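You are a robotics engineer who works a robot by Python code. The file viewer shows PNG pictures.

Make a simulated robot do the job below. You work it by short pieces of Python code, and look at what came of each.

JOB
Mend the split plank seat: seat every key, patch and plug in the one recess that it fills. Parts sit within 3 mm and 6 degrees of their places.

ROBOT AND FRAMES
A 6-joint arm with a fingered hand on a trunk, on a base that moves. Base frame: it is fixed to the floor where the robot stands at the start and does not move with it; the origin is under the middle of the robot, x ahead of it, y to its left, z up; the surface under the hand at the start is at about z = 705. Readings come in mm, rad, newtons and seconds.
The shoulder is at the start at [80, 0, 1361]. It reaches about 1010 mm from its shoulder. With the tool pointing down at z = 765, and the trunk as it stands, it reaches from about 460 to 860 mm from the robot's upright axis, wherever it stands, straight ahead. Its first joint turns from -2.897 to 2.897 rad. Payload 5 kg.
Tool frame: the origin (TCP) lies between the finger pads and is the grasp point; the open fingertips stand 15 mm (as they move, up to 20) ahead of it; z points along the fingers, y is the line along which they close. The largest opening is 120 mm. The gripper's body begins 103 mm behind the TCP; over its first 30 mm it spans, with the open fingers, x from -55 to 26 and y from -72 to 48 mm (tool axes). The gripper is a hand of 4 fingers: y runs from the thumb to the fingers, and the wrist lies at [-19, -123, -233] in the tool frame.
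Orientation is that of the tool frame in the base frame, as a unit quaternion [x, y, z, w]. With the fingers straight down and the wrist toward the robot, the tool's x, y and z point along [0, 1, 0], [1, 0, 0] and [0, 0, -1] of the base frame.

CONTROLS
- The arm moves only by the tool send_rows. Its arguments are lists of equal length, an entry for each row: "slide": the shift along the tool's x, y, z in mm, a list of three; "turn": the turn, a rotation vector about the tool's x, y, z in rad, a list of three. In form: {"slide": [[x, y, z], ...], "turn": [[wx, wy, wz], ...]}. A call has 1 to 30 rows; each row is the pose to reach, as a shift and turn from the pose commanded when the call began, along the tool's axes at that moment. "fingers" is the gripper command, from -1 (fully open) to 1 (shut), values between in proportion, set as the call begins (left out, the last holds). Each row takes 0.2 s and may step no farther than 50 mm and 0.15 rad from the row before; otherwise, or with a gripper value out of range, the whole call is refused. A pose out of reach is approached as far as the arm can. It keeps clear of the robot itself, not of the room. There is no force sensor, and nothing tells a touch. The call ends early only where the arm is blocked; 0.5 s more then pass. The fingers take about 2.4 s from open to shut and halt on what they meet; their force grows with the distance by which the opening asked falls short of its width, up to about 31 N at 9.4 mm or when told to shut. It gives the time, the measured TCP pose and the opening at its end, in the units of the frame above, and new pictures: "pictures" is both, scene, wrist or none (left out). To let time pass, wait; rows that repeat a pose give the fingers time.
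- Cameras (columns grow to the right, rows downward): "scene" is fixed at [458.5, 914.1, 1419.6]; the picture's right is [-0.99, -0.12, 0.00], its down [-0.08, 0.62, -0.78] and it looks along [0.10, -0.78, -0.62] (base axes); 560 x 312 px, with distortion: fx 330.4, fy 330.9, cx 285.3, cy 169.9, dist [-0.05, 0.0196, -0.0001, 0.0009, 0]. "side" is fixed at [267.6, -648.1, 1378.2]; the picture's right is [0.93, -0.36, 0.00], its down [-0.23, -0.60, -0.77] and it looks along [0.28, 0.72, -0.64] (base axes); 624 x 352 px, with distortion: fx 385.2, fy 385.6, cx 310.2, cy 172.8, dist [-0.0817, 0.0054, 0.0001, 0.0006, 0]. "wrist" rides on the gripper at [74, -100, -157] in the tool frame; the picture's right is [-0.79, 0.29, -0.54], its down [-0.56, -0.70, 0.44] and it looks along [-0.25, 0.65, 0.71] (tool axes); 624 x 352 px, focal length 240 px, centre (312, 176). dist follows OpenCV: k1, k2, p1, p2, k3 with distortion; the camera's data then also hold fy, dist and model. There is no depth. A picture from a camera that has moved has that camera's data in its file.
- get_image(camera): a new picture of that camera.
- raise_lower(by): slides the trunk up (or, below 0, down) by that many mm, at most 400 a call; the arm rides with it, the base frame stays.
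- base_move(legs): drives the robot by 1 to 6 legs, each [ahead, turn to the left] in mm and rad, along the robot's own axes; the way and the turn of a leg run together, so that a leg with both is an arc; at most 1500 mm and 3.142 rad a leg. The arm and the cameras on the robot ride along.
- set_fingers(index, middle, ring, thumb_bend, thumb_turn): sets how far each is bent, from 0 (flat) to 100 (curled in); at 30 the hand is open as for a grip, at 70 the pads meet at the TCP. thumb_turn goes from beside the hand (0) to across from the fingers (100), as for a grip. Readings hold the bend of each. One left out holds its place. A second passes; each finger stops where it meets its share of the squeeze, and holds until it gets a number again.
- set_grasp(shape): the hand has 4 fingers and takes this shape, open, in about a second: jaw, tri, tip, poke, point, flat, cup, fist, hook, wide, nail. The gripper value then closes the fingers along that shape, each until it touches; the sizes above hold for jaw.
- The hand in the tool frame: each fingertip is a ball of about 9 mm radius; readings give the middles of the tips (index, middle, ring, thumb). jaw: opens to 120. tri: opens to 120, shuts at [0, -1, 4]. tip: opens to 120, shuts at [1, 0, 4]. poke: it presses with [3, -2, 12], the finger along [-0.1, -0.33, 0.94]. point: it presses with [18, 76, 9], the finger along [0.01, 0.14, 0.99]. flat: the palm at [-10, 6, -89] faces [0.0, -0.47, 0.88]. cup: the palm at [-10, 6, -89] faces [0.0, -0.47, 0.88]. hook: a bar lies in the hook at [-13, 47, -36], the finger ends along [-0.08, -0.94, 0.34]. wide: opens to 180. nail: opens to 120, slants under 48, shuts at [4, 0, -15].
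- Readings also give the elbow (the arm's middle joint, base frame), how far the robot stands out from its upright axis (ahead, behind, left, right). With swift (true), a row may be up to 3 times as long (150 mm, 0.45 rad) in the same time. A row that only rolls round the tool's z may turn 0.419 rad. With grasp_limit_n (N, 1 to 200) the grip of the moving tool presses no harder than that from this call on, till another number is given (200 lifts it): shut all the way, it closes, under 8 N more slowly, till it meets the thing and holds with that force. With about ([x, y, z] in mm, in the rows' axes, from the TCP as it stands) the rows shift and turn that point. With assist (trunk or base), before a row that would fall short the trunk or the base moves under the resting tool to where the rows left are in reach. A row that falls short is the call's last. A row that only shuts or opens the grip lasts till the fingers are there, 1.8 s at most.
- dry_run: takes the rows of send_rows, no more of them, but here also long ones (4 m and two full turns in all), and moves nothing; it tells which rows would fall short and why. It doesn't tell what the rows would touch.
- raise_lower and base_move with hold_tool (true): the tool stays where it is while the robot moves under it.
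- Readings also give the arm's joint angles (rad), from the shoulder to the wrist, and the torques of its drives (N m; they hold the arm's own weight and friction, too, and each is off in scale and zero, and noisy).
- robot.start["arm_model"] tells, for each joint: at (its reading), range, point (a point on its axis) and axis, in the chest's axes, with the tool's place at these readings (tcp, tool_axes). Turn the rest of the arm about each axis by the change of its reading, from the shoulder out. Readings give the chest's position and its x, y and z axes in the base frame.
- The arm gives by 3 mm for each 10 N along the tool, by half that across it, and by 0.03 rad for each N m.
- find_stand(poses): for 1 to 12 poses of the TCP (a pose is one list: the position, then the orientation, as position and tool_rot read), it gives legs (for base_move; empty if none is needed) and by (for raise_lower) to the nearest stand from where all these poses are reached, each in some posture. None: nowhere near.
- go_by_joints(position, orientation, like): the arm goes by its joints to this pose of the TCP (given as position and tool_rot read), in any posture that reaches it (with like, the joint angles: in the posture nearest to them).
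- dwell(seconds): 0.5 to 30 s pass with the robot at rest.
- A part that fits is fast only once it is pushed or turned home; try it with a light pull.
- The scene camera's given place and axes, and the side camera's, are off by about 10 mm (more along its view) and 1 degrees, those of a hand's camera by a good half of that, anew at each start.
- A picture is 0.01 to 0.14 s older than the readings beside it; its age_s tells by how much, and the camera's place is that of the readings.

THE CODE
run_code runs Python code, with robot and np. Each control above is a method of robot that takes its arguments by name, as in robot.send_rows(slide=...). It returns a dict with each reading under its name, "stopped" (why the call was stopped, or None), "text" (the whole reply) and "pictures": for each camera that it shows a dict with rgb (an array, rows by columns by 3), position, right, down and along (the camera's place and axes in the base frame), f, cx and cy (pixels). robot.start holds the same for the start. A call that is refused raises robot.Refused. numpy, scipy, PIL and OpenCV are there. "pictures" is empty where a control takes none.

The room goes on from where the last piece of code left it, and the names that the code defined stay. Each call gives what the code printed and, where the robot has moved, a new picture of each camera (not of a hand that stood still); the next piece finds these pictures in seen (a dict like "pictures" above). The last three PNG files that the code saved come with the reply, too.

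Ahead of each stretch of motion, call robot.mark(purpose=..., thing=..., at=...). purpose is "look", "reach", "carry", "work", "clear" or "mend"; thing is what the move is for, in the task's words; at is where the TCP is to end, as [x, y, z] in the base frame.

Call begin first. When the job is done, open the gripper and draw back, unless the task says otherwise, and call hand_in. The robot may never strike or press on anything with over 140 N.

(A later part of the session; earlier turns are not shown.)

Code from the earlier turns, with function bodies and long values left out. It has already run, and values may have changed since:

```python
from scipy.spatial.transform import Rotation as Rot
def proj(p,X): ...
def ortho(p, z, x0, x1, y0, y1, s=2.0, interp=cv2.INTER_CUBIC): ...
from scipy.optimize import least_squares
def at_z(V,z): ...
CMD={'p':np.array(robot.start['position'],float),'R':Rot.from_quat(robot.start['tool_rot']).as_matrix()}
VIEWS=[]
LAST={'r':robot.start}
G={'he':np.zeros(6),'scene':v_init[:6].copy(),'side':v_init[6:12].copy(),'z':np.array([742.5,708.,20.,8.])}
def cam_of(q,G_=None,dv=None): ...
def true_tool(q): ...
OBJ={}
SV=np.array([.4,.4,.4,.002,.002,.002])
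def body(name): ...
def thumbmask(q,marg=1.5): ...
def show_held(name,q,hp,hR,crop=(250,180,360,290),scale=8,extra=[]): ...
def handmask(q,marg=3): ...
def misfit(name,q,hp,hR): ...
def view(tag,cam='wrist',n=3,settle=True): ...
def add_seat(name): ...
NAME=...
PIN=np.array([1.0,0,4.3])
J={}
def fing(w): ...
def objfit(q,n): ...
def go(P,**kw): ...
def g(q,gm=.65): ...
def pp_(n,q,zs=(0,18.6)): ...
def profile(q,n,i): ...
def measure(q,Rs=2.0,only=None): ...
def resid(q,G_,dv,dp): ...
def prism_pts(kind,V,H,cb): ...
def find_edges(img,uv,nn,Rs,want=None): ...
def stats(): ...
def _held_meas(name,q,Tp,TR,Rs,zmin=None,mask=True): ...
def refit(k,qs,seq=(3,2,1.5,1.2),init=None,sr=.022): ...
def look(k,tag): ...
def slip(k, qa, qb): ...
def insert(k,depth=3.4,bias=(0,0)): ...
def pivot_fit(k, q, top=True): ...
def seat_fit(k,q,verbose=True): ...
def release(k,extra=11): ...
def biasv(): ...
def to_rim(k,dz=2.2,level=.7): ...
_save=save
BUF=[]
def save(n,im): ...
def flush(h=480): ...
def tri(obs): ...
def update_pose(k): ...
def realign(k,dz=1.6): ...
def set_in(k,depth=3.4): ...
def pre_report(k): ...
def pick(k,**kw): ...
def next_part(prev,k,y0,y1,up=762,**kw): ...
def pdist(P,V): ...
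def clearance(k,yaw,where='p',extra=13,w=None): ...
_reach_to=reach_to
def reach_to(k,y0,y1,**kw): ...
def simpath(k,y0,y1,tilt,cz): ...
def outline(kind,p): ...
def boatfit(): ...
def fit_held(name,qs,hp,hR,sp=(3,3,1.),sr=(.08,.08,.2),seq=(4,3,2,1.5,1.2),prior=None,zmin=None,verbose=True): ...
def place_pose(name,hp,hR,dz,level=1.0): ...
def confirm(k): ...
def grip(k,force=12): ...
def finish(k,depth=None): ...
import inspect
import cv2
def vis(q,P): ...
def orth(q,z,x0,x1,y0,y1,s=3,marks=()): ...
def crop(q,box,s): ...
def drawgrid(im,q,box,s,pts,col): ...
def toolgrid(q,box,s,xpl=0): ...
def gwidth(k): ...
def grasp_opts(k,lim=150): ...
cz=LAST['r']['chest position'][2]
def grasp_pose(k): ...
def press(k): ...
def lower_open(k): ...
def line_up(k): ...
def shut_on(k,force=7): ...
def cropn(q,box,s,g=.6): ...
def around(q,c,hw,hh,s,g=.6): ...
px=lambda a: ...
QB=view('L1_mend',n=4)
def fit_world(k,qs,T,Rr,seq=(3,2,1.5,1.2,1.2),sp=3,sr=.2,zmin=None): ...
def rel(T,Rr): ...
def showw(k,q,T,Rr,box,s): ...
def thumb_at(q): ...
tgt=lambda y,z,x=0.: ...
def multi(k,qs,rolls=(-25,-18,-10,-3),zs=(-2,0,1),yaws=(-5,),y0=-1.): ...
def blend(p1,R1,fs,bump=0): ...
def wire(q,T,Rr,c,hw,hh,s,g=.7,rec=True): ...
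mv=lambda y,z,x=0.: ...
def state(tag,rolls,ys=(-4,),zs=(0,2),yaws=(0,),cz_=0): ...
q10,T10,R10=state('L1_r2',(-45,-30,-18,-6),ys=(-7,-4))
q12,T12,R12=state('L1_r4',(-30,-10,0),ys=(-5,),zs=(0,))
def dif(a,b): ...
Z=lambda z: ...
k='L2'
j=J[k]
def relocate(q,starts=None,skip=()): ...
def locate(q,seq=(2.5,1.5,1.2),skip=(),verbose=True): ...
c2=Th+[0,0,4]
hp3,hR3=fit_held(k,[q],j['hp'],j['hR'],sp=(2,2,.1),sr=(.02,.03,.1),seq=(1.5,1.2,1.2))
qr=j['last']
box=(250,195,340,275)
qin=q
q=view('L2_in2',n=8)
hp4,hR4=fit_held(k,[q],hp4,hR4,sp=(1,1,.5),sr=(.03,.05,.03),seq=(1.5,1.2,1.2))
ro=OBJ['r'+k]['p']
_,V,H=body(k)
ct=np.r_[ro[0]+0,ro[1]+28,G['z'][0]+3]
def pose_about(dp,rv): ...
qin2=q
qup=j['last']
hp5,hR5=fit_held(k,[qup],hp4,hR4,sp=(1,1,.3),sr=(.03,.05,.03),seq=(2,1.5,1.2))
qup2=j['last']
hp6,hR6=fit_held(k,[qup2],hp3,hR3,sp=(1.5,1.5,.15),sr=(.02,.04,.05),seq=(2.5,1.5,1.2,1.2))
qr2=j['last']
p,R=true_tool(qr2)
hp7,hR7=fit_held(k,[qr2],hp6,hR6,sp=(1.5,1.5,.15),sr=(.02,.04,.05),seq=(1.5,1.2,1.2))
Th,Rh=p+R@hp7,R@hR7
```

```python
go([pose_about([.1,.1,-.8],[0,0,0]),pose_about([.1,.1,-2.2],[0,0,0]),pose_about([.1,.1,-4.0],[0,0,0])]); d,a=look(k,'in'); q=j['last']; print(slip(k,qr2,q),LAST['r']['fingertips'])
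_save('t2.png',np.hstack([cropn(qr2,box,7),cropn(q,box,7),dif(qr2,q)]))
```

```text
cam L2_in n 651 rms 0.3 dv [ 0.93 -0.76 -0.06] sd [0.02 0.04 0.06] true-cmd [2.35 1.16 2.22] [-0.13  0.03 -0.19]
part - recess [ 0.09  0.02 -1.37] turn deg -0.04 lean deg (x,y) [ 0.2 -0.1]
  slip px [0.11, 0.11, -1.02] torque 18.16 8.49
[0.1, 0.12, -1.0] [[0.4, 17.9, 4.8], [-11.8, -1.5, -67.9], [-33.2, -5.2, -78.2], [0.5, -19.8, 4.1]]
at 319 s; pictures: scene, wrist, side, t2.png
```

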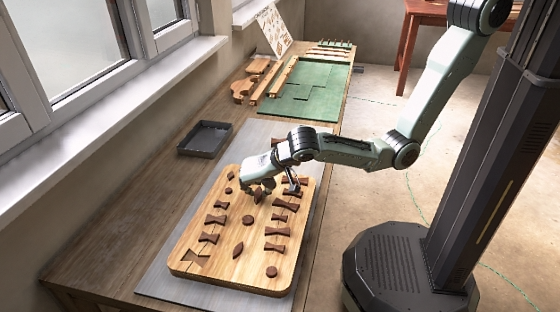

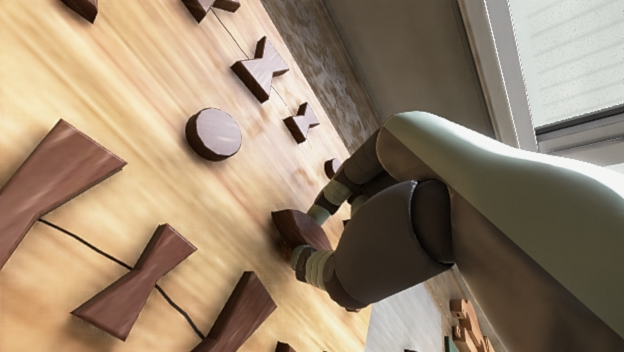

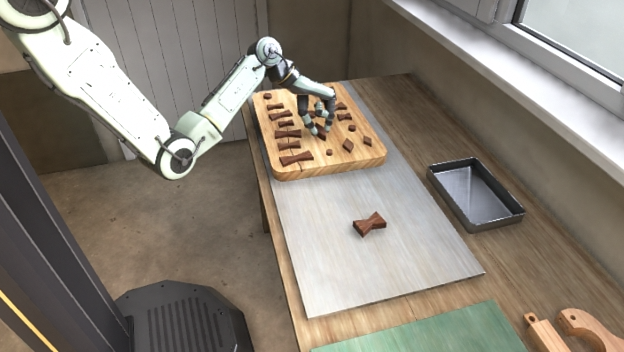

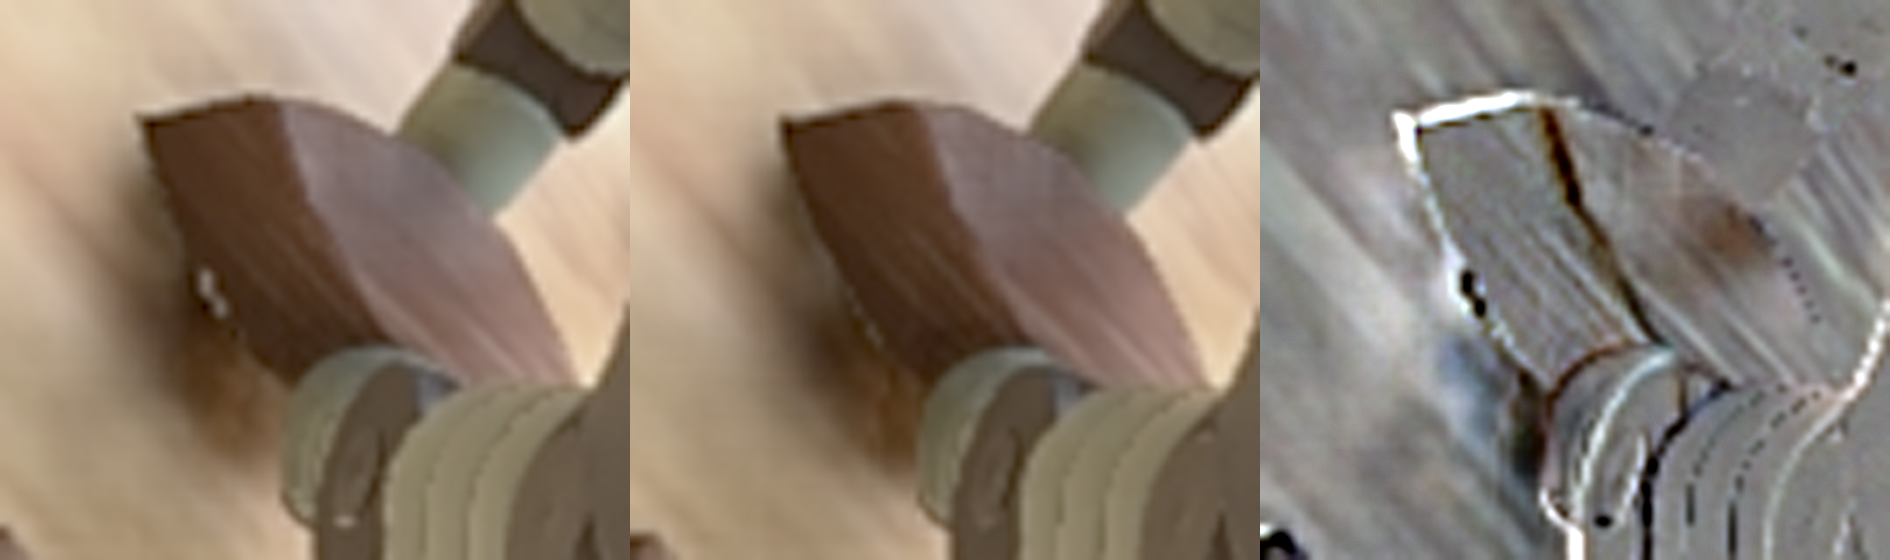

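```python
from scipy.ndimage import map_coordinates, gaussian_filter
def track(k,qa,qb,hp,hR,prior=(1.5,1.5,1.5,.06,.06,.06)):
    # dense alignment of the held part's visible faces between two wrist pictures
    _,V,H=body(k); pa,Ra=true_tool(qa); pb,Rb=true_tool(qb); ca,cb=cam_of(qa),cam_of(qb); cbody=hR.T@(Ra.T@(ca['position']-pa)-hp)
    from matplotlib.path import Path
    g=np.stack(np.meshgrid(np.arange(-40,40,.6),np.arange(-25,25,.6)),-1).reshape(-1,2); g=g[Path(V).contains_points(g)]; X=[np.c_[g,np.full(len(g),H)]]
    for a,b in zip(V,np.roll(V,-1,0)):
        n=np.array([(b-a)[1],-(b-a)[0]]); n*=np.sign(n@((a+b)/2)) if OBJ['p'+k]['kind']!='key' else 1
        if n@(cbody[:2]-a)>0:
            t,z=np.meshgrid(np.arange(0,1,.6/np.linalg.norm(b-a)),np.arange(4,H,.6)); X.append(np.c_[a+(b-a)*t.reshape(-1,1),z.ravel()])
    X=np.concatenate(X); ua=proj(ca,(X@hR.T+hp)@Ra.T+pa); m,K=thumbmask(qa); ok=m[((ua[:,1]+.5)*K).astype(int),((ua[:,0]+.5)*K).astype(int)]==0; X,ua=X[ok],ua[ok]
    hpf=lambda im:(lambda L:gaussian_filter(L,.6)-gaussian_filter(L,2.5))(np.log(im.mean(2)+8)); A,B=hpf(qa['rgb']),hpf(qb['rgb']); va=map_coordinates(A,ua[:,::-1].T,order=3)
    def rs(x):
        Q=Rot.from_rotvec(Rb.T@x[3:]).as_matrix(); u=proj(cb,(X@(Q@hR).T+hp+Rb.T@x[:3])@Rb.T+pb); return np.r_[(map_coordinates(B,u[:,::-1].T,order=3)-va)/.04,x/np.array(prior)]
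    s=least_squares(rs,np.zeros(6),x_scale=[1,1,1,.03,.03,.03],loss='soft_l1',diff_step=None); sd=np.sqrt(np.diag(np.linalg.inv(s.jac.T@s.jac)))
    print('  moved in hand (base axes)',s.x[:3].round(2),np.degrees(s.x[3:]).round(1),'sd',sd[:3].round(2),np.degrees(sd[3:]).round(1),'cost',round(s.cost),'of',round((rs(np.zeros(6))**2).sum()/2))
    return hp+Rb.T@s.x[:3],Rot.from_rotvec(Rb.T@s.x[3:]).as_matrix()@hR
def tips_rel(k,q,hp,hR):
    p,R=true_tool(q); Th,Rh=p+R@hp,R@hR; ro=OBJ['r'+k]['p']; L=OBJ['p'+k]['p'][3]/2
    print('  centre, ends',[(Th+Rh@np.array([s_*L,0,0])-np.r_[ro[:2],G['z'][0]]).round(2).tolist() for s_ in(0,1,-1)])
qin3=q
try:
    for a_,b_,h_,R_ in((qup2,qr2,hp6,hR6),(qr,qin,hp6,hR6),(qr2,qin3,hp6,hR6)):
        h2,R2_=track(k,a_,b_,h_,R_); tips_rel(k,b_,h2,R2_)
except Exception as ex:
    import traceback; traceback.print_exc()
hp8,hR8=fit_held(k,[qin3],hp7,hR7,sp=(1.5,1.5,.7),sr=(.04,.04,.05),seq=(2,1.5,1.2)); misfit(k,qin3,hp8,hR8); tips_rel(k,qin3,hp8,hR8)
```

```text
Traceback (most recent call last):
  File "code136", line 24, in <module>
    h2,R2_=track(k,a_,b_,h_,R_); tips_rel(k,b_,h2,R2_)
           ~~~~~^^^^^^^^^^^^^^^
  File "code136", line 5, in track
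    from matplotlib.path import Path
ModuleNotFoundError: No module named 'matplotlib'
held [ 3.37 -1.2  20.27] tilt/turn [-1.1  1.5  0.6] n 62 rms 0.31
part - recess [ 0.13 -0.68 -1.4 ] turn deg 0.45 lean deg (x,y) [ 1.7 -1.8]
  centre, ends [[0.13, -0.68, -1.4], [0.12, 35.25, -0.27], [0.13, -36.62, -2.54]]
at 319 s; pictures: none, as the robot has not moved
```

```python
src=inspect.getsource(track).replace("    from matplotlib.path import Path\n","").replace("g=g[Path(V).contains_points(g)]","g=g[[cv2.pointPolygonTest(V.astype(np.float32),(float(a),float(b)),False)>0 for a,b in g]]")
exec(src)
for a_,b_,h_,R_ in((qup2,qr2,hp6,hR6),(qr,qin,hp3,hR3),(qr2,qin3,hp6,hR6)):
    h2,R2_=track(k,a_,b_,h_,R_); tips_rel(k,b_,h2,R2_)
qd2=view('L2_in',cam='side',n=10); qs2=view('L2_in',cam='scene',n=10); p,R=true_tool(qin3); Th,Rh=p+R@h2,R@R2_
_save('t2.png',np.hstack([wire(qin3,Th,Rh,c2-[0,0,10],45,45,8,.55),wire(qd2,Th,Rh,c2,15,18,20),wire(qs2,Th,Rh,c2,15,18,20)]))
```

```text
moved in hand (base axes) [ 0.01 -0.    0.02] [ 0.1 -0.   0. ] sd [0.01 0.01 0.01] [0. 0. 0.] cost 268 of 354
  centre, ends [[-0.33, -0.13, 1.11], [-0.07, 35.82, 1.16], [-0.59, -36.09, 1.05]]
  moved in hand (base axes) [ 0.09 -0.    0.07] [ 2.   1.1 -0.9] sd [0.01 0.01 0.01] [0. 0. 0.] cost 902 of 10246
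  centre, ends [[0.71, -0.38, -1.82], [1.74, 35.55, -0.83], [-0.33, -36.3, -2.81]]
  moved in hand (base axes) [ 0.05 -0.04 -0.04] [2.3 1.8 1.5] sd [0.   0.01 0.01] [0.  0.1 0. ] cost 797 of 9379
  centre, ends [[0.15, -0.01, -1.42], [-0.49, 35.91, 0.09], [0.78, -35.93, -2.92]]
at 319 s; pictures: t2.png
```

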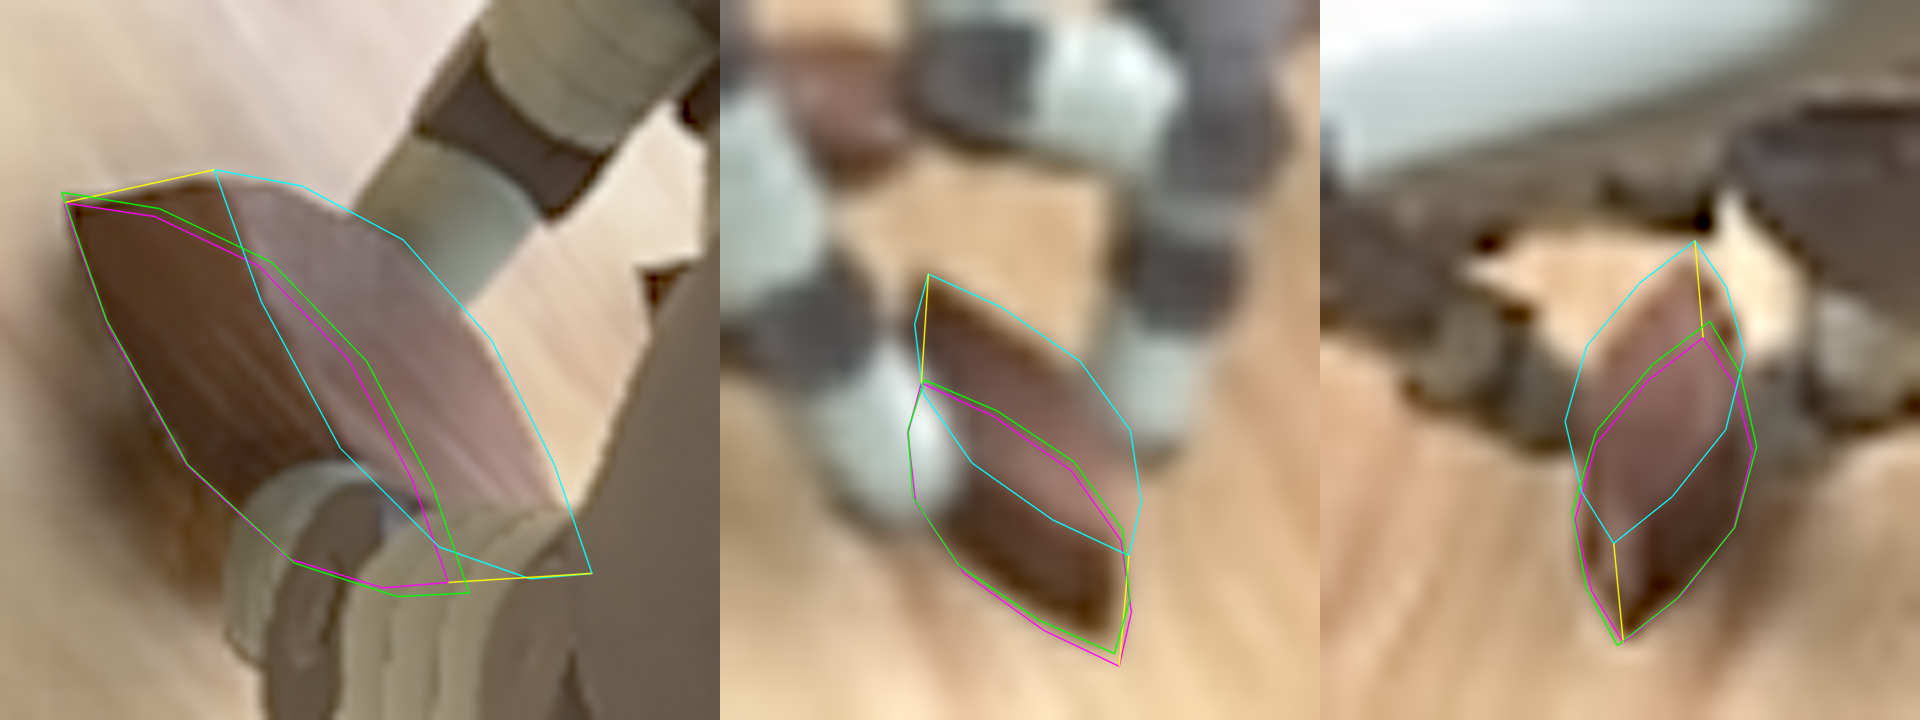

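```python
src=src.replace("np.log(im.mean(2)+8)","np.log(im.mean(2).astype(float)+8)")
exec(src)
for a_,b_,h_,R_ in((qup2,qr2,hp6,hR6),(qr,qin,hp3,hR3),(qr,qin2,hp3,hR3),(qr,qup,hp3,hR3),(qr,qup2,hp3,hR3),(qr2,qin3,hp6,hR6)):
    print(a_['tag'],b_['tag']); tips_rel(k,a_,h_,R_); h2,R2_=track(k,a_,b_,h_,R_); tips_rel(k,b_,h2,R2_)
```

```text
L2_up2 L2_rim
  centre, ends [[-0.36, -1.56, 2.03], [0.47, 34.39, 2.06], [-1.19, -37.5, 1.99]]
  moved in hand (base axes) [-0.16  0.17  0.26] [ 0.1 -0.1  0.1] sd [0.1  0.12 0.11] [0.1 0.1 0.1] cost 263 of 354
  centre, ends [[-0.49, 0.04, 1.34], [-0.25, 35.99, 1.4], [-0.74, -35.92, 1.28]]
L2_rim L2_in
  centre, ends [[0.43, -0.39, 0.95], [0.91, 35.56, 0.67], [-0.06, -36.34, 1.23]]
  moved in hand (base axes) [ 0.7   0.15 -0.28] [ 2.7  0.4 -0. ] sd [0.13 0.15 0.14] [0.1 0.1 0.1] cost 845 of 10246
  centre, ends [[1.32, -0.23, -2.16], [1.82, 35.69, -0.72], [0.82, -36.15, -3.61]]
L2_rim L2_in2
  centre, ends [[0.43, -0.39, 0.95], [0.91, 35.56, 0.67], [-0.06, -36.34, 1.23]]
  moved in hand (base axes) [0.27 1.35 0.54] [ 3.5  0.8 -1.6] sd [0.13 0.16 0.14] [0.1 0.1 0.1] cost 994 of 20291
  centre, ends [[0.19, -0.04, -1.64], [1.68, 35.83, 0.27], [-1.3, -35.91, -3.55]]
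L2_rim L2_up
  centre, ends [[0.43, -0.39, 0.95], [0.91, 35.56, 0.67], [-0.06, -36.34, 1.23]]
  moved in hand (base axes) [0.66 1.53 0.48] [ 2.4 -0.3 -1.8] sd [0.13 0.15 0.14] [0.1 0.1 0.1] cost 794 of 18392
  centre, ends [[-0.16, 0.08, -0.79], [1.43, 35.97, 0.47], [-1.75, -35.82, -2.05]]
L2_rim L2_up2
  centre, ends [[0.43, -0.39, 0.95], [0.91, 35.56, 0.67], [-0.06, -36.34, 1.23]]
  moved in hand (base axes) [-0.06  0.58  0.9 ] [ 0.7  1.4 -0.3] sd [0.11 0.13 0.12] [0.1 0.1 0.1] cost 623 of 13131
  centre, ends [[-1.28, -0.71, 2.93], [-0.6, 35.24, 3.11], [-1.96, -36.66, 2.75]]
L2_rim L2_in
  centre, ends [[-0.34, -0.13, 1.09], [-0.05, 35.82, 1.1], [-0.62, -36.08, 1.07]]
  moved in hand (base axes) [-0.17  0.4   0.21] [2.6 2.  1.9] sd [0.12 0.14 0.13] [0.1 0.1 0.1] cost 792 of 9379
  centre, ends [[-0.08, 0.43, -1.16], [-0.91, 36.33, 0.55], [0.75, -35.48, -2.88]]
at 319 s; pictures: none, as the robot has not moved
```

```python
robot.mark(purpose='work',thing=NAME[k]+': ease it into its recess',at=(CMD['p']+[0,-3,.8]).tolist())
go([pose_about([0,-.8,.7],[0,0,0]),pose_about([0,-2.0,.9],[0,0,0]),pose_about([0,-3.0,.9],[0,0,0])]); d,a=look(k,'in4'); qin4=j['last']; print(LAST['r']['fingertips'])
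hp9,hR9=fit_held(k,[qin4],hp8+[1.5,0,-.5],hR8,sp=(2,1.5,.7),sr=(.04,.06,.05),seq=(3,2,1.5,1.2)); misfit(k,qin4,hp9,hR9); tips_rel(k,qin4,hp9,hR9)
h2,R2_=track(k,qr2,qin4,hp6,hR6); tips_rel(k,qin4,h2,R2_)
def worldtile(q): return np.clip((np.clip(ortho(cam_of(q),G['z'][0],ro[0]-22,ro[0]+38,ro[1]-25,ro[1]+45,9),0,255)/255)**.6*255,0,255)
A_,B_=worldtile(qin3),worldtile(qin4)
_save('t2.png',np.hstack([A_,B_,np.clip(128+3*(B_*A_.mean()/B_.mean()-A_),0,255)]))
```

```text
cam L2_in4 n 640 rms 0.3 dv [ 1.15  1.1  -0.46] sd [0.03 0.04 0.07] true-cmd [2.62 1.97 1.07] [-0.13  0.13 -0.12]
part - recess [ 0.33 -2.17 -1.61] turn deg 0.02 lean deg (x,y) [ 0.3 -0.1]
  slip px [0.49, -0.14, 0.28] torque 19.24 9.53
[[0.4, 17.9, 4.8], [-11.8, -1.5, -67.9], [-33.2, -5.2, -78.2], [0.5, -19.8, 4.1]]
held [ 4.81 -1.37 19.86] tilt/turn [-1.1  1.7  0.5] n 62 rms 0.34
part - recess [ 0.16 -1.38 -1.74] turn deg 0.56 lean deg (x,y) [ 2.  -1.9]
  centre, ends [[0.16, -1.38, -1.74], [0.09, 34.55, -0.57], [0.24, -37.32, -2.91]]
  moved in hand (base axes) [-0.03  0.61 -0.13] [2.1 0.7 0.1] sd [0.12 0.14 0.13] [0.1 0.1 0.1] cost 786 of 4349
  centre, ends [[0.29, -1.56, -1.74], [0.53, 34.37, -0.39], [0.06, -37.49, -3.09]]
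at 320 s; pictures: scene, wrist, side, t2.png
```

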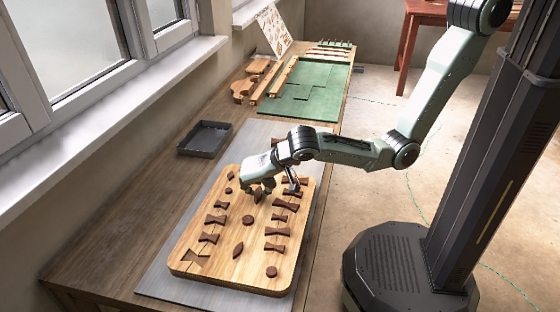

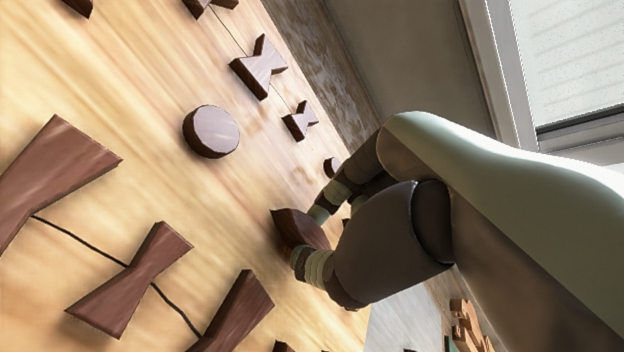

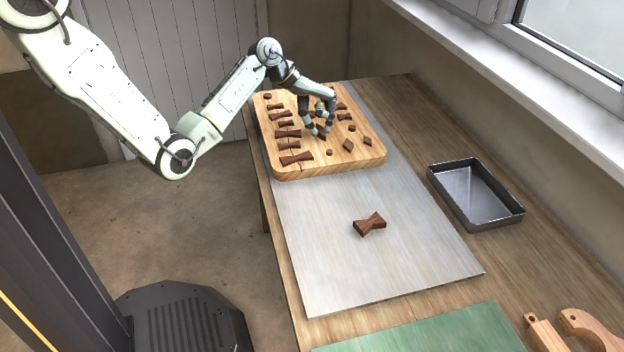

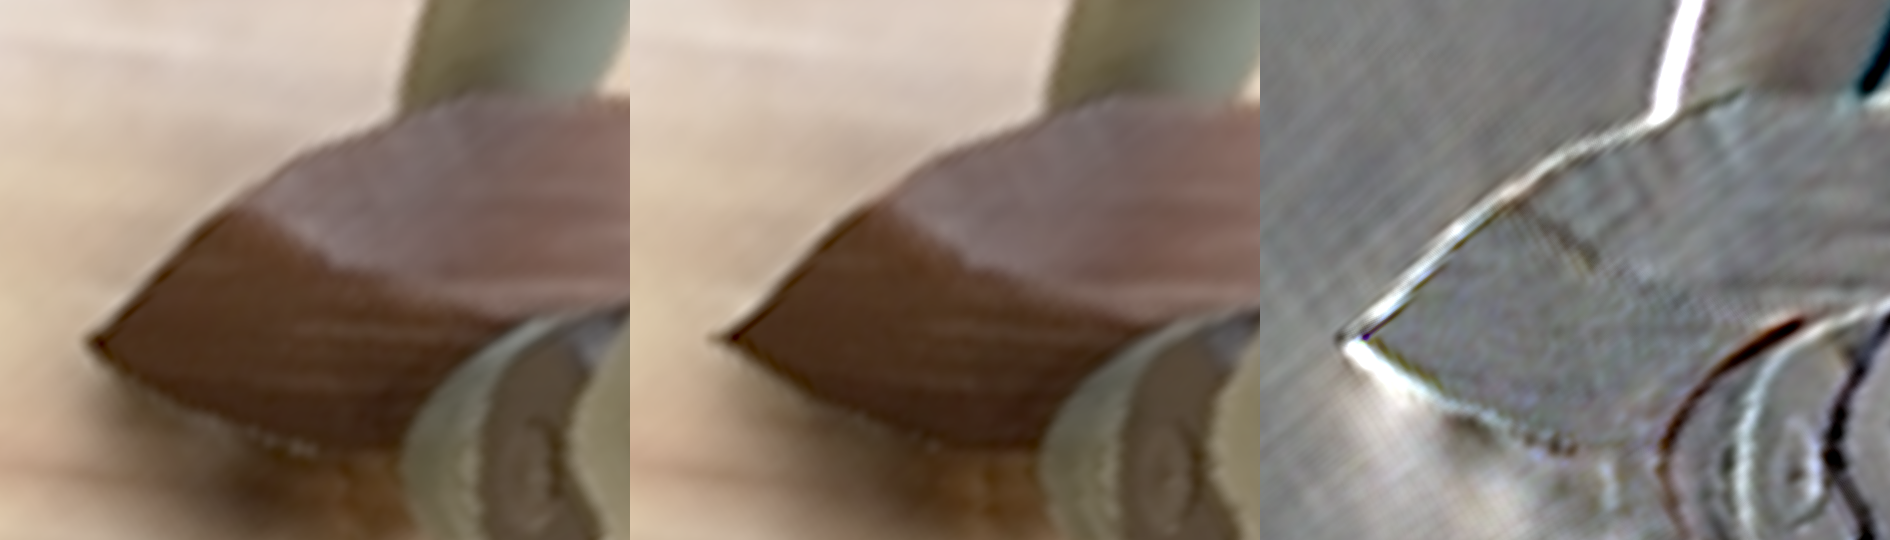

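```python
go([pose_about([0,.2,-.9],[np.radians(-.9),0,0]),pose_about([0,.7,-2.0],[np.radians(-1.8),0,0])]); d,a=look(k,'in5'); qin5=j['last']; print(LAST['r']['fingertips'])
hp10,hR10=fit_held(k,[qin5],hp9,hR9,sp=(2,1.5,.5),sr=(.04,.06,.05),seq=(3,2,1.5,1.2)); misfit(k,qin5,hp10,hR10); tips_rel(k,qin5,hp10,hR10)
h3,R3_=track(k,qr2,qin5,hp6,hR6); tips_rel(k,qin5,h3,R3_)
A_,B_=worldtile(qin4),worldtile(qin5)
_save('t2.png',np.hstack([A_,B_,np.clip(128+3*(B_*A_.mean()/B_.mean()-A_),0,255)]))
```

```text
cam L2_in5 n 635 rms 0.28 dv [ 0.36  0.5  -0.52] sd [0.03 0.04 0.06] true-cmd [2.4  1.19 1.56] [-0.13 -0.2  -0.36]
part - recess [ 0.21 -2.74 -3.05] turn deg -0.22 lean deg (x,y) [-0.1  1.7]
  slip px [1.19, 0.33, 1.01] torque 18.14 7.94
[[0.4, 17.9, 4.8], [-11.8, -1.5, -67.9], [-33.2, -5.2, -78.2], [0.5, -19.8, 4.1]]
held [ 4.35 -1.08 19.98] tilt/turn [-1.2  1.7  1.9] n 63 rms 0.28
part - recess [ 0.35 -2.43 -3.13] turn deg -1.1 lean deg (x,y) [ 1.6 -0.2]
  centre, ends [[0.35, -2.43, -3.13], [1.32, 33.51, -3.06], [-0.62, -38.37, -3.21]]
  moved in hand (base axes) [ 0.91 -0.4  -0.67] [ 1.8  0.1 -1.5] sd [0.13 0.15 0.13] [0.1 0.1 0.1] cost 966 of 19155
  centre, ends [[1.12, -3.14, -3.72], [2.51, 32.79, -3.69], [-0.27, -39.07, -3.75]]
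at 321 s; pictures: scene, wrist, side, t2.png
```

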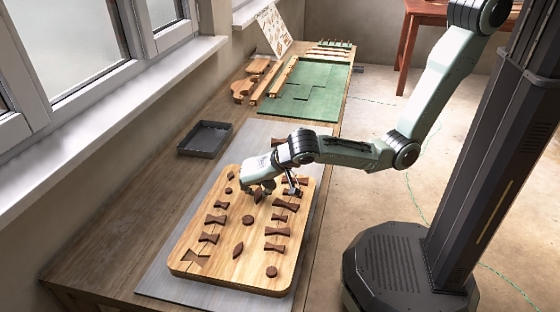

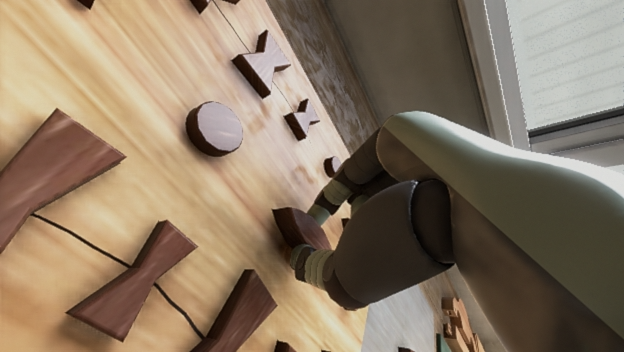

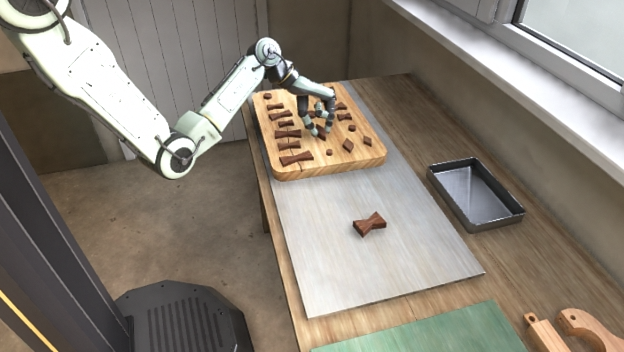

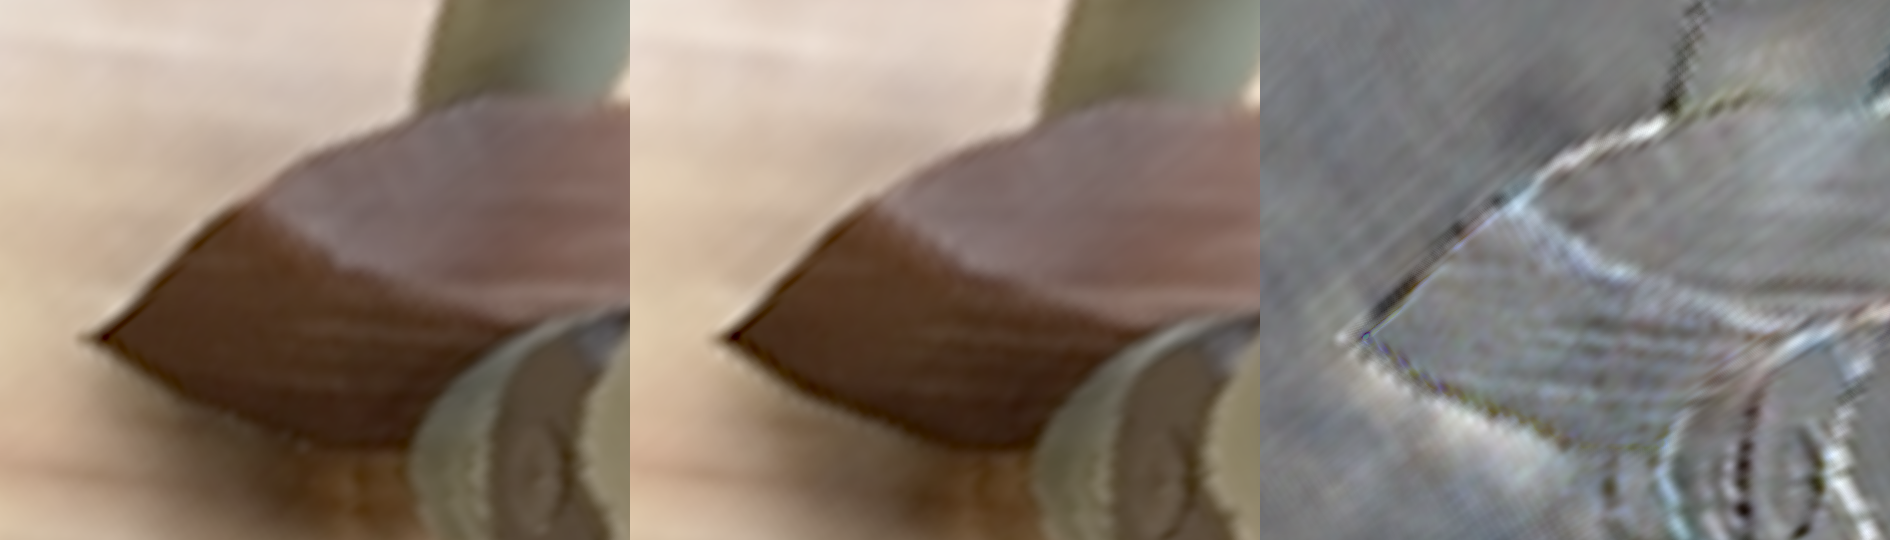

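```python
j.update(hp=hp10,hR=hR10)
ok=release(k,extra=5.5); print(LAST['r']['width'],LAST['r']['fingertips']); q=j['last']; h_,R_=j['rel']; p,R=true_tool(q); Th,Rh=p+R@h_,R@R_; BUF.clear()
qd=view('L2_r',cam='side',n=8); qs=view('L2_r',cam='scene',n=8); c2=np.r_[ro[:2],755]
_save('t2.png',np.hstack([show_held(k,q,h_,R_,(250,190,340,280),8)[:,:720],wire(qd,Th,Rh,c2,15,18,20),wire(qs,Th,Rh,c2,15,18,20)]))
```

```text
cam L2_rel n 637 rms 0.28 dv [ 0.42  0.45 -0.41] sd [0.03 0.04 0.06] true-cmd [2.4  1.37 1.01] [-0.14 -0.1  -0.27]
part - recess [-0.15 -0.17 -8.1 ] turn deg 0.43 lean deg (x,y) [ 1.1 -0.1]
  score 0.65 at depth 8.0 SEATED
32.6 [[1.2, 22.7, 3.5], [-11.8, -1.5, -67.9], [-33.2, -5.2, -78.2], [-0.1, -24.4, 2.0]]
at 322 s; pictures: scene, wrist, side, t2.png
```

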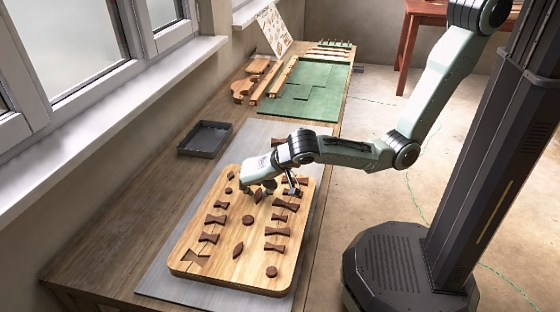

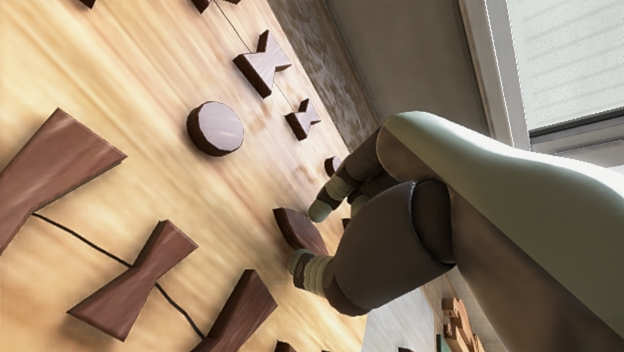

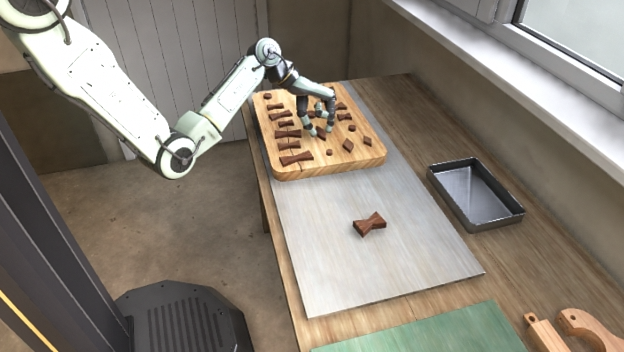

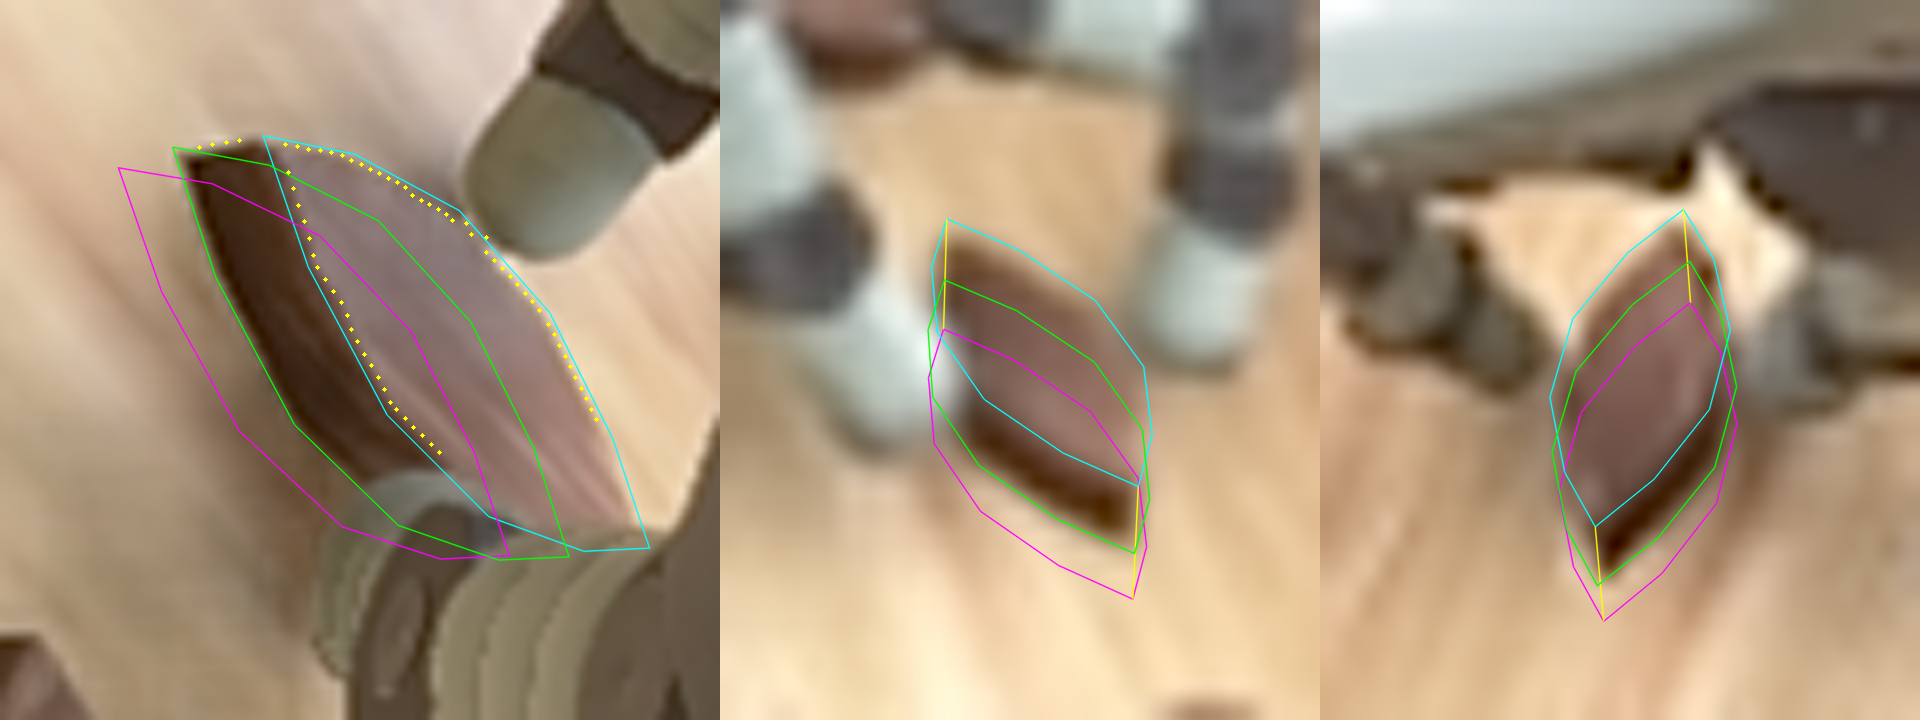

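```python
LONG={'KJ','KD'}
opts=[o_ for o_ in grasp_opts('KD') if abs(o_[0])<30 and abs(o_[1])<30]; print(opts)
y0,y1=opts[0]; sp_=[(t,simpath('KD',y0,y1,t,cz)) for t in(-8,-4,0,4,8)]; print(sp_,clearance('KD',y0,extra=10),clearance('KD',y1,'r',extra=11))
assert sp_[2][1][0]>.1
j=J[k]; R=CMD['R']; p,_=true_tool(j['last']); off=(p-CMD['p'])*[1,1,0]; top=G['z'][0]-G['z'][3]+G['z'][2]
xy=OBJ['r'+k]['p'][:2]-(R@np.array([1,-1.5,9]))[:2]-off[:2]; Z=lambda z:(np.r_[xy,top+z],R)
robot.mark(purpose='work',thing=NAME[k]+': press it home',at=[*xy,top+13])
go([(np.r_[CMD['p'][:2],top+12],R),(np.r_[CMD['p'][:2],top+20],R)])
go([Z(z) for z in(22,21.5,19,16,13,10)],fingers=1,grasp_limit_n=12); r=LAST['r']
print('  pressed at',round(r['position'][2]-top,1),'over its top, gave',round(r['position'][2]-CMD['p'][2],1),r['stopped'],r['width']); add_seat(k)
k='KD'; BUF.clear()
q=_reach_to('KD',y0,y1,tilt=0,lean=-1,extra=10,deep=2.8,above=26)
print(LAST['r']['width'],LAST['r']['fingertips'],LAST['r']['stopped'],J['KD']['ok'])
flush(600)
```

```text
[(np.float64(7.275531529213964), np.float64(-12.594204345681542))]
[(-8, (np.float64(0.43), 19)), (-4, (np.float64(0.44), 19)), (0, (np.float64(0.31), 19)), (4, (-1, 19)), (8, (-1, 19))] [None, None] [(np.float64(43.3), 'sKH'), (np.float64(38.5), 'sL1')]
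  pressed at 12.8 over its top, gave 2.8 None 1.1
  cam KD_pre n 36 rms 0.17 dv [ 0.85  0.22 -0.52] sd [0.4  0.44 0.45] true-cmd [0.54 0.48 0.89] [-0.04  0.04 -0.11]
  part edges 88 0.56
  part [ 595.36 -140.78    0.13   63.88   41.79   18.21] change [-0.01 -0.01  0.   -0.01 -0.    0.01] (88, 0.20880769196026502)
75.5 [[-0.3, 45.9, 4.9], [-12.6, -3.5, -55.8], [-33.7, -9.0, -66.0], [-0.4, -47.5, 3.8]] None True
at 327 s; pictures: scene, wrist, side, s.png
```

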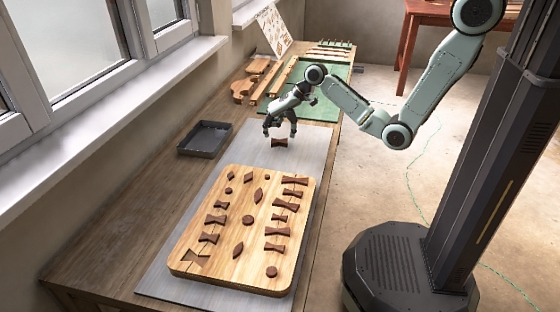

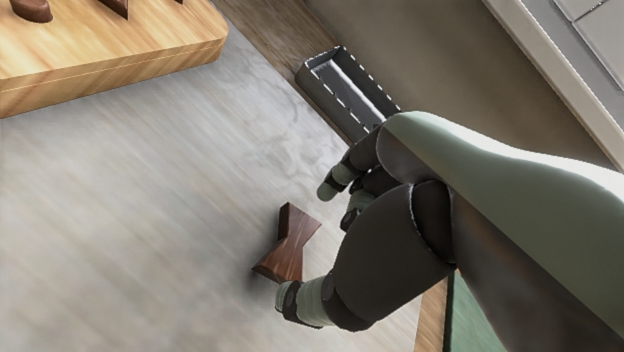

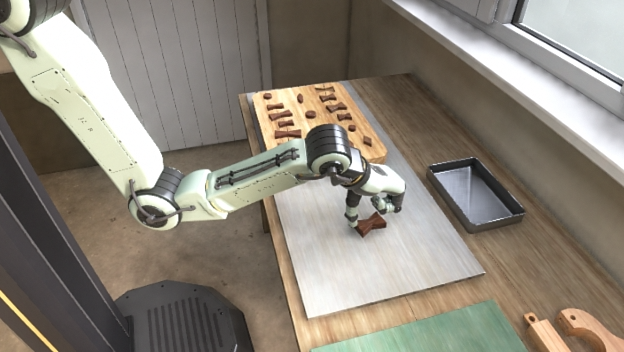

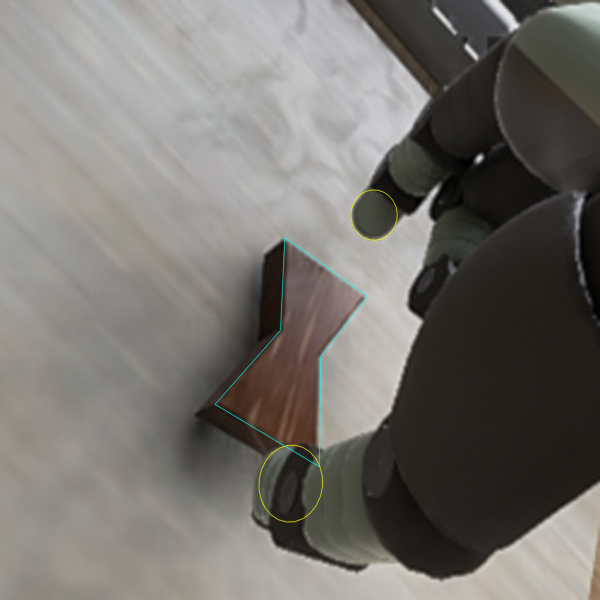

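```python
j=J[k]; j['pin']=np.array([0,-.8,4.3]); BUF.clear()
pick(k,up=762)
flush(650)
```

```text
no landmarks
  width 58.6 expected 63.9 tips [-0.3, 38.1, 4.9] [-0.3, -39.9, 4.4] on mat [-0.18 -1.72 20.09] [0.2  0.26 0.39] after closing [-0.07 -1.92 20.37]
held [ 0.19 -1.39 20.22] tilt/turn [-0.1  0.3 89.9] n 168 rms 0.21
  cam KD_hover n 111 rms 0.18 dv [ 0.15  0.51 -0.08] sd [0.2  0.18 0.35] true-cmd [1.97 0.39 0.48] [-0.37  0.02  0.14]
held [ 0.1  -1.18 20.14] tilt/turn [ 0.1  0.9 90. ] n 174 rms 0.17
held [ 0.14 -1.15 20.14] tilt/turn [ 0.1  0.9 90. ] n 174 rms 0.16
part - recess [ 2.13  0.11 17.57] turn deg 0.09 lean deg (x,y) [0.7 0.4]
  width 58.3 rec [728.7  441.13  -0.22  64.53  42.93  18.99] (10, 0.10582019209407624)
at 334 s; pictures: scene, wrist, side, s.png
```

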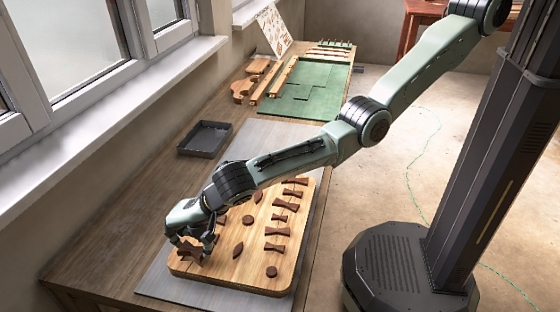

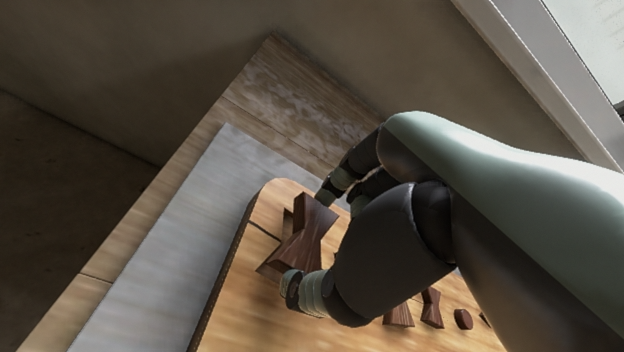

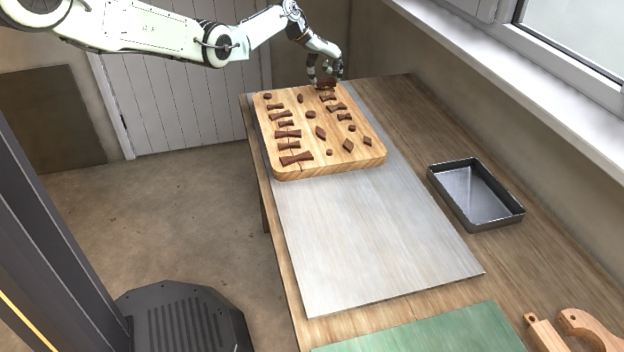

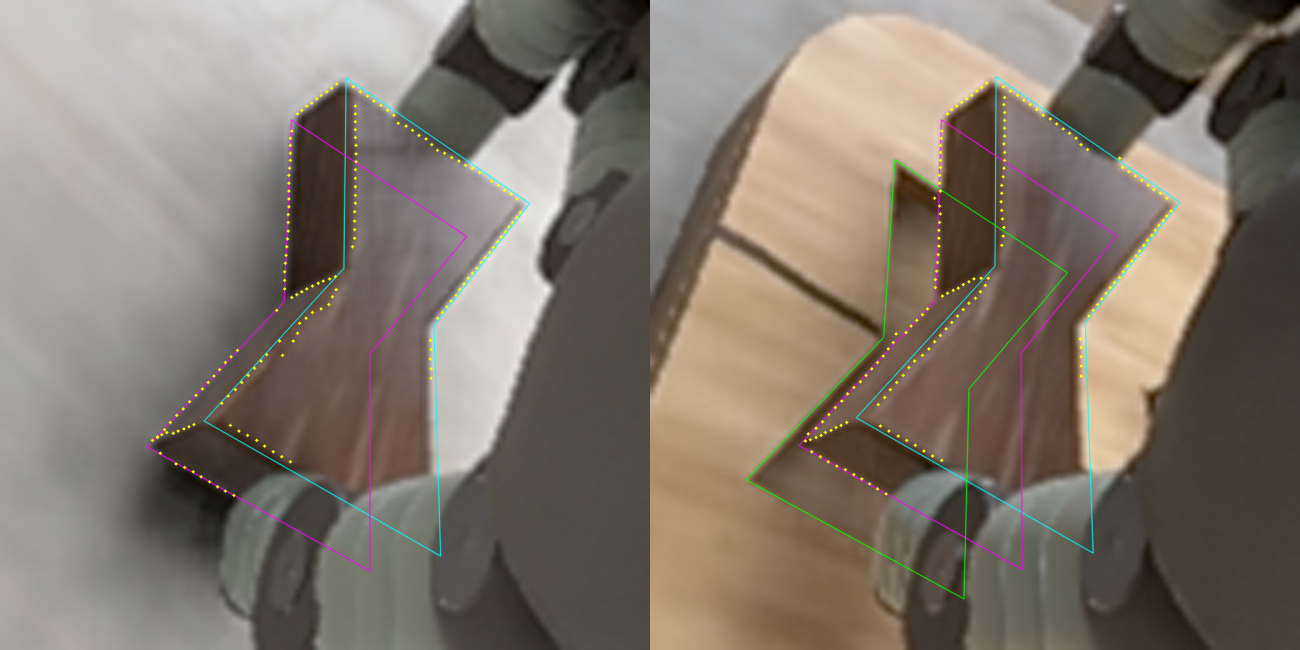

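```python
ro=OBJ['r'+k]['p']; RO=outline('key',ro).astype(np.float32)
def plane_pts(qs,step=.8):
    g=np.stack(np.meshgrid(np.arange(640,803,step),np.arange(400,500,step)),-1).reshape(-1,2)
    ok=(g[:,1]<490.6-(g[:,0]-682)*.1033+1.0)&(g[:,0]<786.3+(g[:,1]-340)*.104-4)&~((g[:,0]>772)&(g[:,1]>452)); g=g[ok]
    g=g[[cv2.pointPolygonTest(RO,(float(a),float(b)),True)<-1.5 for a,b in g]]; X=np.c_[g,np.full(len(g),G['z'][0])]; ok=np.ones(len(X),bool)
    for q in qs:
        c_=cam_of(q); u=proj(c_,X); m,K=thumbmask(q); hm=handmask(q).astype(np.uint8).copy()
        if q.get('held') is not None:
            kk,h_,R_=q['held']; p,R=true_tool(q); _,V,H=body(kk); hull=cv2.convexHull(proj(c_,(np.r_[at_z(V,0),at_z(V,H)]@R_.T+h_)@R.T+p).astype(np.float32)).astype(np.int32); cv2.fillConvexPoly(hm,hull,1)
        for n,o_ in OBJ.items():
            if n[0]=='s':
                V=outline(o_['kind'],o_['p']); cv2.fillConvexPoly(hm,cv2.convexHull(proj(c_,np.r_[at_z(V,748),at_z(V,759)]).astype(np.float32)).astype(np.int32),1)
        hm=cv2.dilate(hm,np.ones((9,9),np.uint8)); ok&=(u[:,0]>5)&(u[:,0]<618)&(u[:,1]>5)&(u[:,1]<346); ui=np.clip(np.round(u).astype(int),0,[623,351]); ok&=hm[ui[:,1],ui[:,0]]==0
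    return X[ok]
def locate_rel(qb,qa,apply=True):
    X=plane_pts([qa,qb]); hpf=lambda im:(lambda L:gaussian_filter(L,.8)-gaussian_filter(L,3))(np.log(im.mean(2).astype(float)+8)); A,B=hpf(qa['rgb']),hpf(qb['rgb'])
    va=map_coordinates(A,proj(cam_of(qa),X)[:,::-1].T,order=1); w=np.concatenate([r[:,7] for n,r in qb['M']]) if qb['M'] else None
    def f(x):
        e=(map_coordinates(B,proj(cam_of(qb,dv=x),X)[:,::-1].T,order=1)-va)/.03
        return np.r_[e*.5,(w*resid(qb,G,x,np.zeros(6))/.4) if w is not None else [],x/(SV*1.5)]
    s=least_squares(f,qb['dv'].copy(),x_scale=[1,1,1,.004,.004,.004],loss='soft_l1'); old=qb['dv'].copy(); T0=true_tool(qb); qb['dv']=s.x; T1=true_tool(qb)
    hp=J[k]['hp']; print('  vs',qa['tag'],len(X),'part moves by',((T1[0]+T1[1]@hp)-(T0[0]+T0[1]@hp)).round(2),np.degrees(Rot.from_matrix(T1[1]@T0[1].T).as_rotvec()).round(2),'sd',np.sqrt(np.diag(np.linalg.inv(s.jac.T@s.jac)))[:3].round(2))
    if not apply: qb['dv']=old
    return s.x
q=j['hover']
dvs=[locate_rel(q,v,False) for v in (QB,q10,q12,VIEWS[103],VIEWS[81])]
for v in (QB,q10,q12): measure(v,1.5); print(np.round(objfit(v,'rKD'),2),end=' ')
def tile(q,s=7):
    im=np.clip((np.clip(ortho(cam_of(q),G['z'][0],685,775,410,495,s),0,255)/255)**.7*255,0,255).astype(np.uint8).copy(); pts=np.c_[(495-RO[:,1])*s-.5,(775-RO[:,0])*s-.5]
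    cv2.polylines(im,[np.round(pts*16).astype(np.int32)],True,(0,255,0),1,cv2.LINE_AA,4); return im
_save('t2.png',np.hstack([tile(q),tile(q10),tile(VIEWS[103])]))
```

```text
vs L1_mend 7185 part moves by [ 0.42 -0.1  -0.38] [-0.05  0.28  0.02] sd [0.03 0.09 0.12]
  vs L1_r2 7100 part moves by [ 0.34 -0.17 -0.53] [-0.14 -0.1  -0.06] sd [0.03 0.09 0.12]
  vs L1_r4 7222 part moves by [ 0.38  0.02 -0.37] [-0.07  0.29  0.02] sd [0.03 0.09 0.11]
  vs KG_hover 5990 part moves by [ 0.56 -0.2  -0.81] [-0.09  0.76  0.06] sd [0.06 0.13 0.22]
  vs KH_hover 0 part moves by [ 0.05 -0.04 -0.06] [-0.02 -0.01 -0.02] sd [0.22 0.22 0.41]
[61.    0.19] [72.    0.31] [62.    0.27]
at 334 s; pictures: t2.png
```

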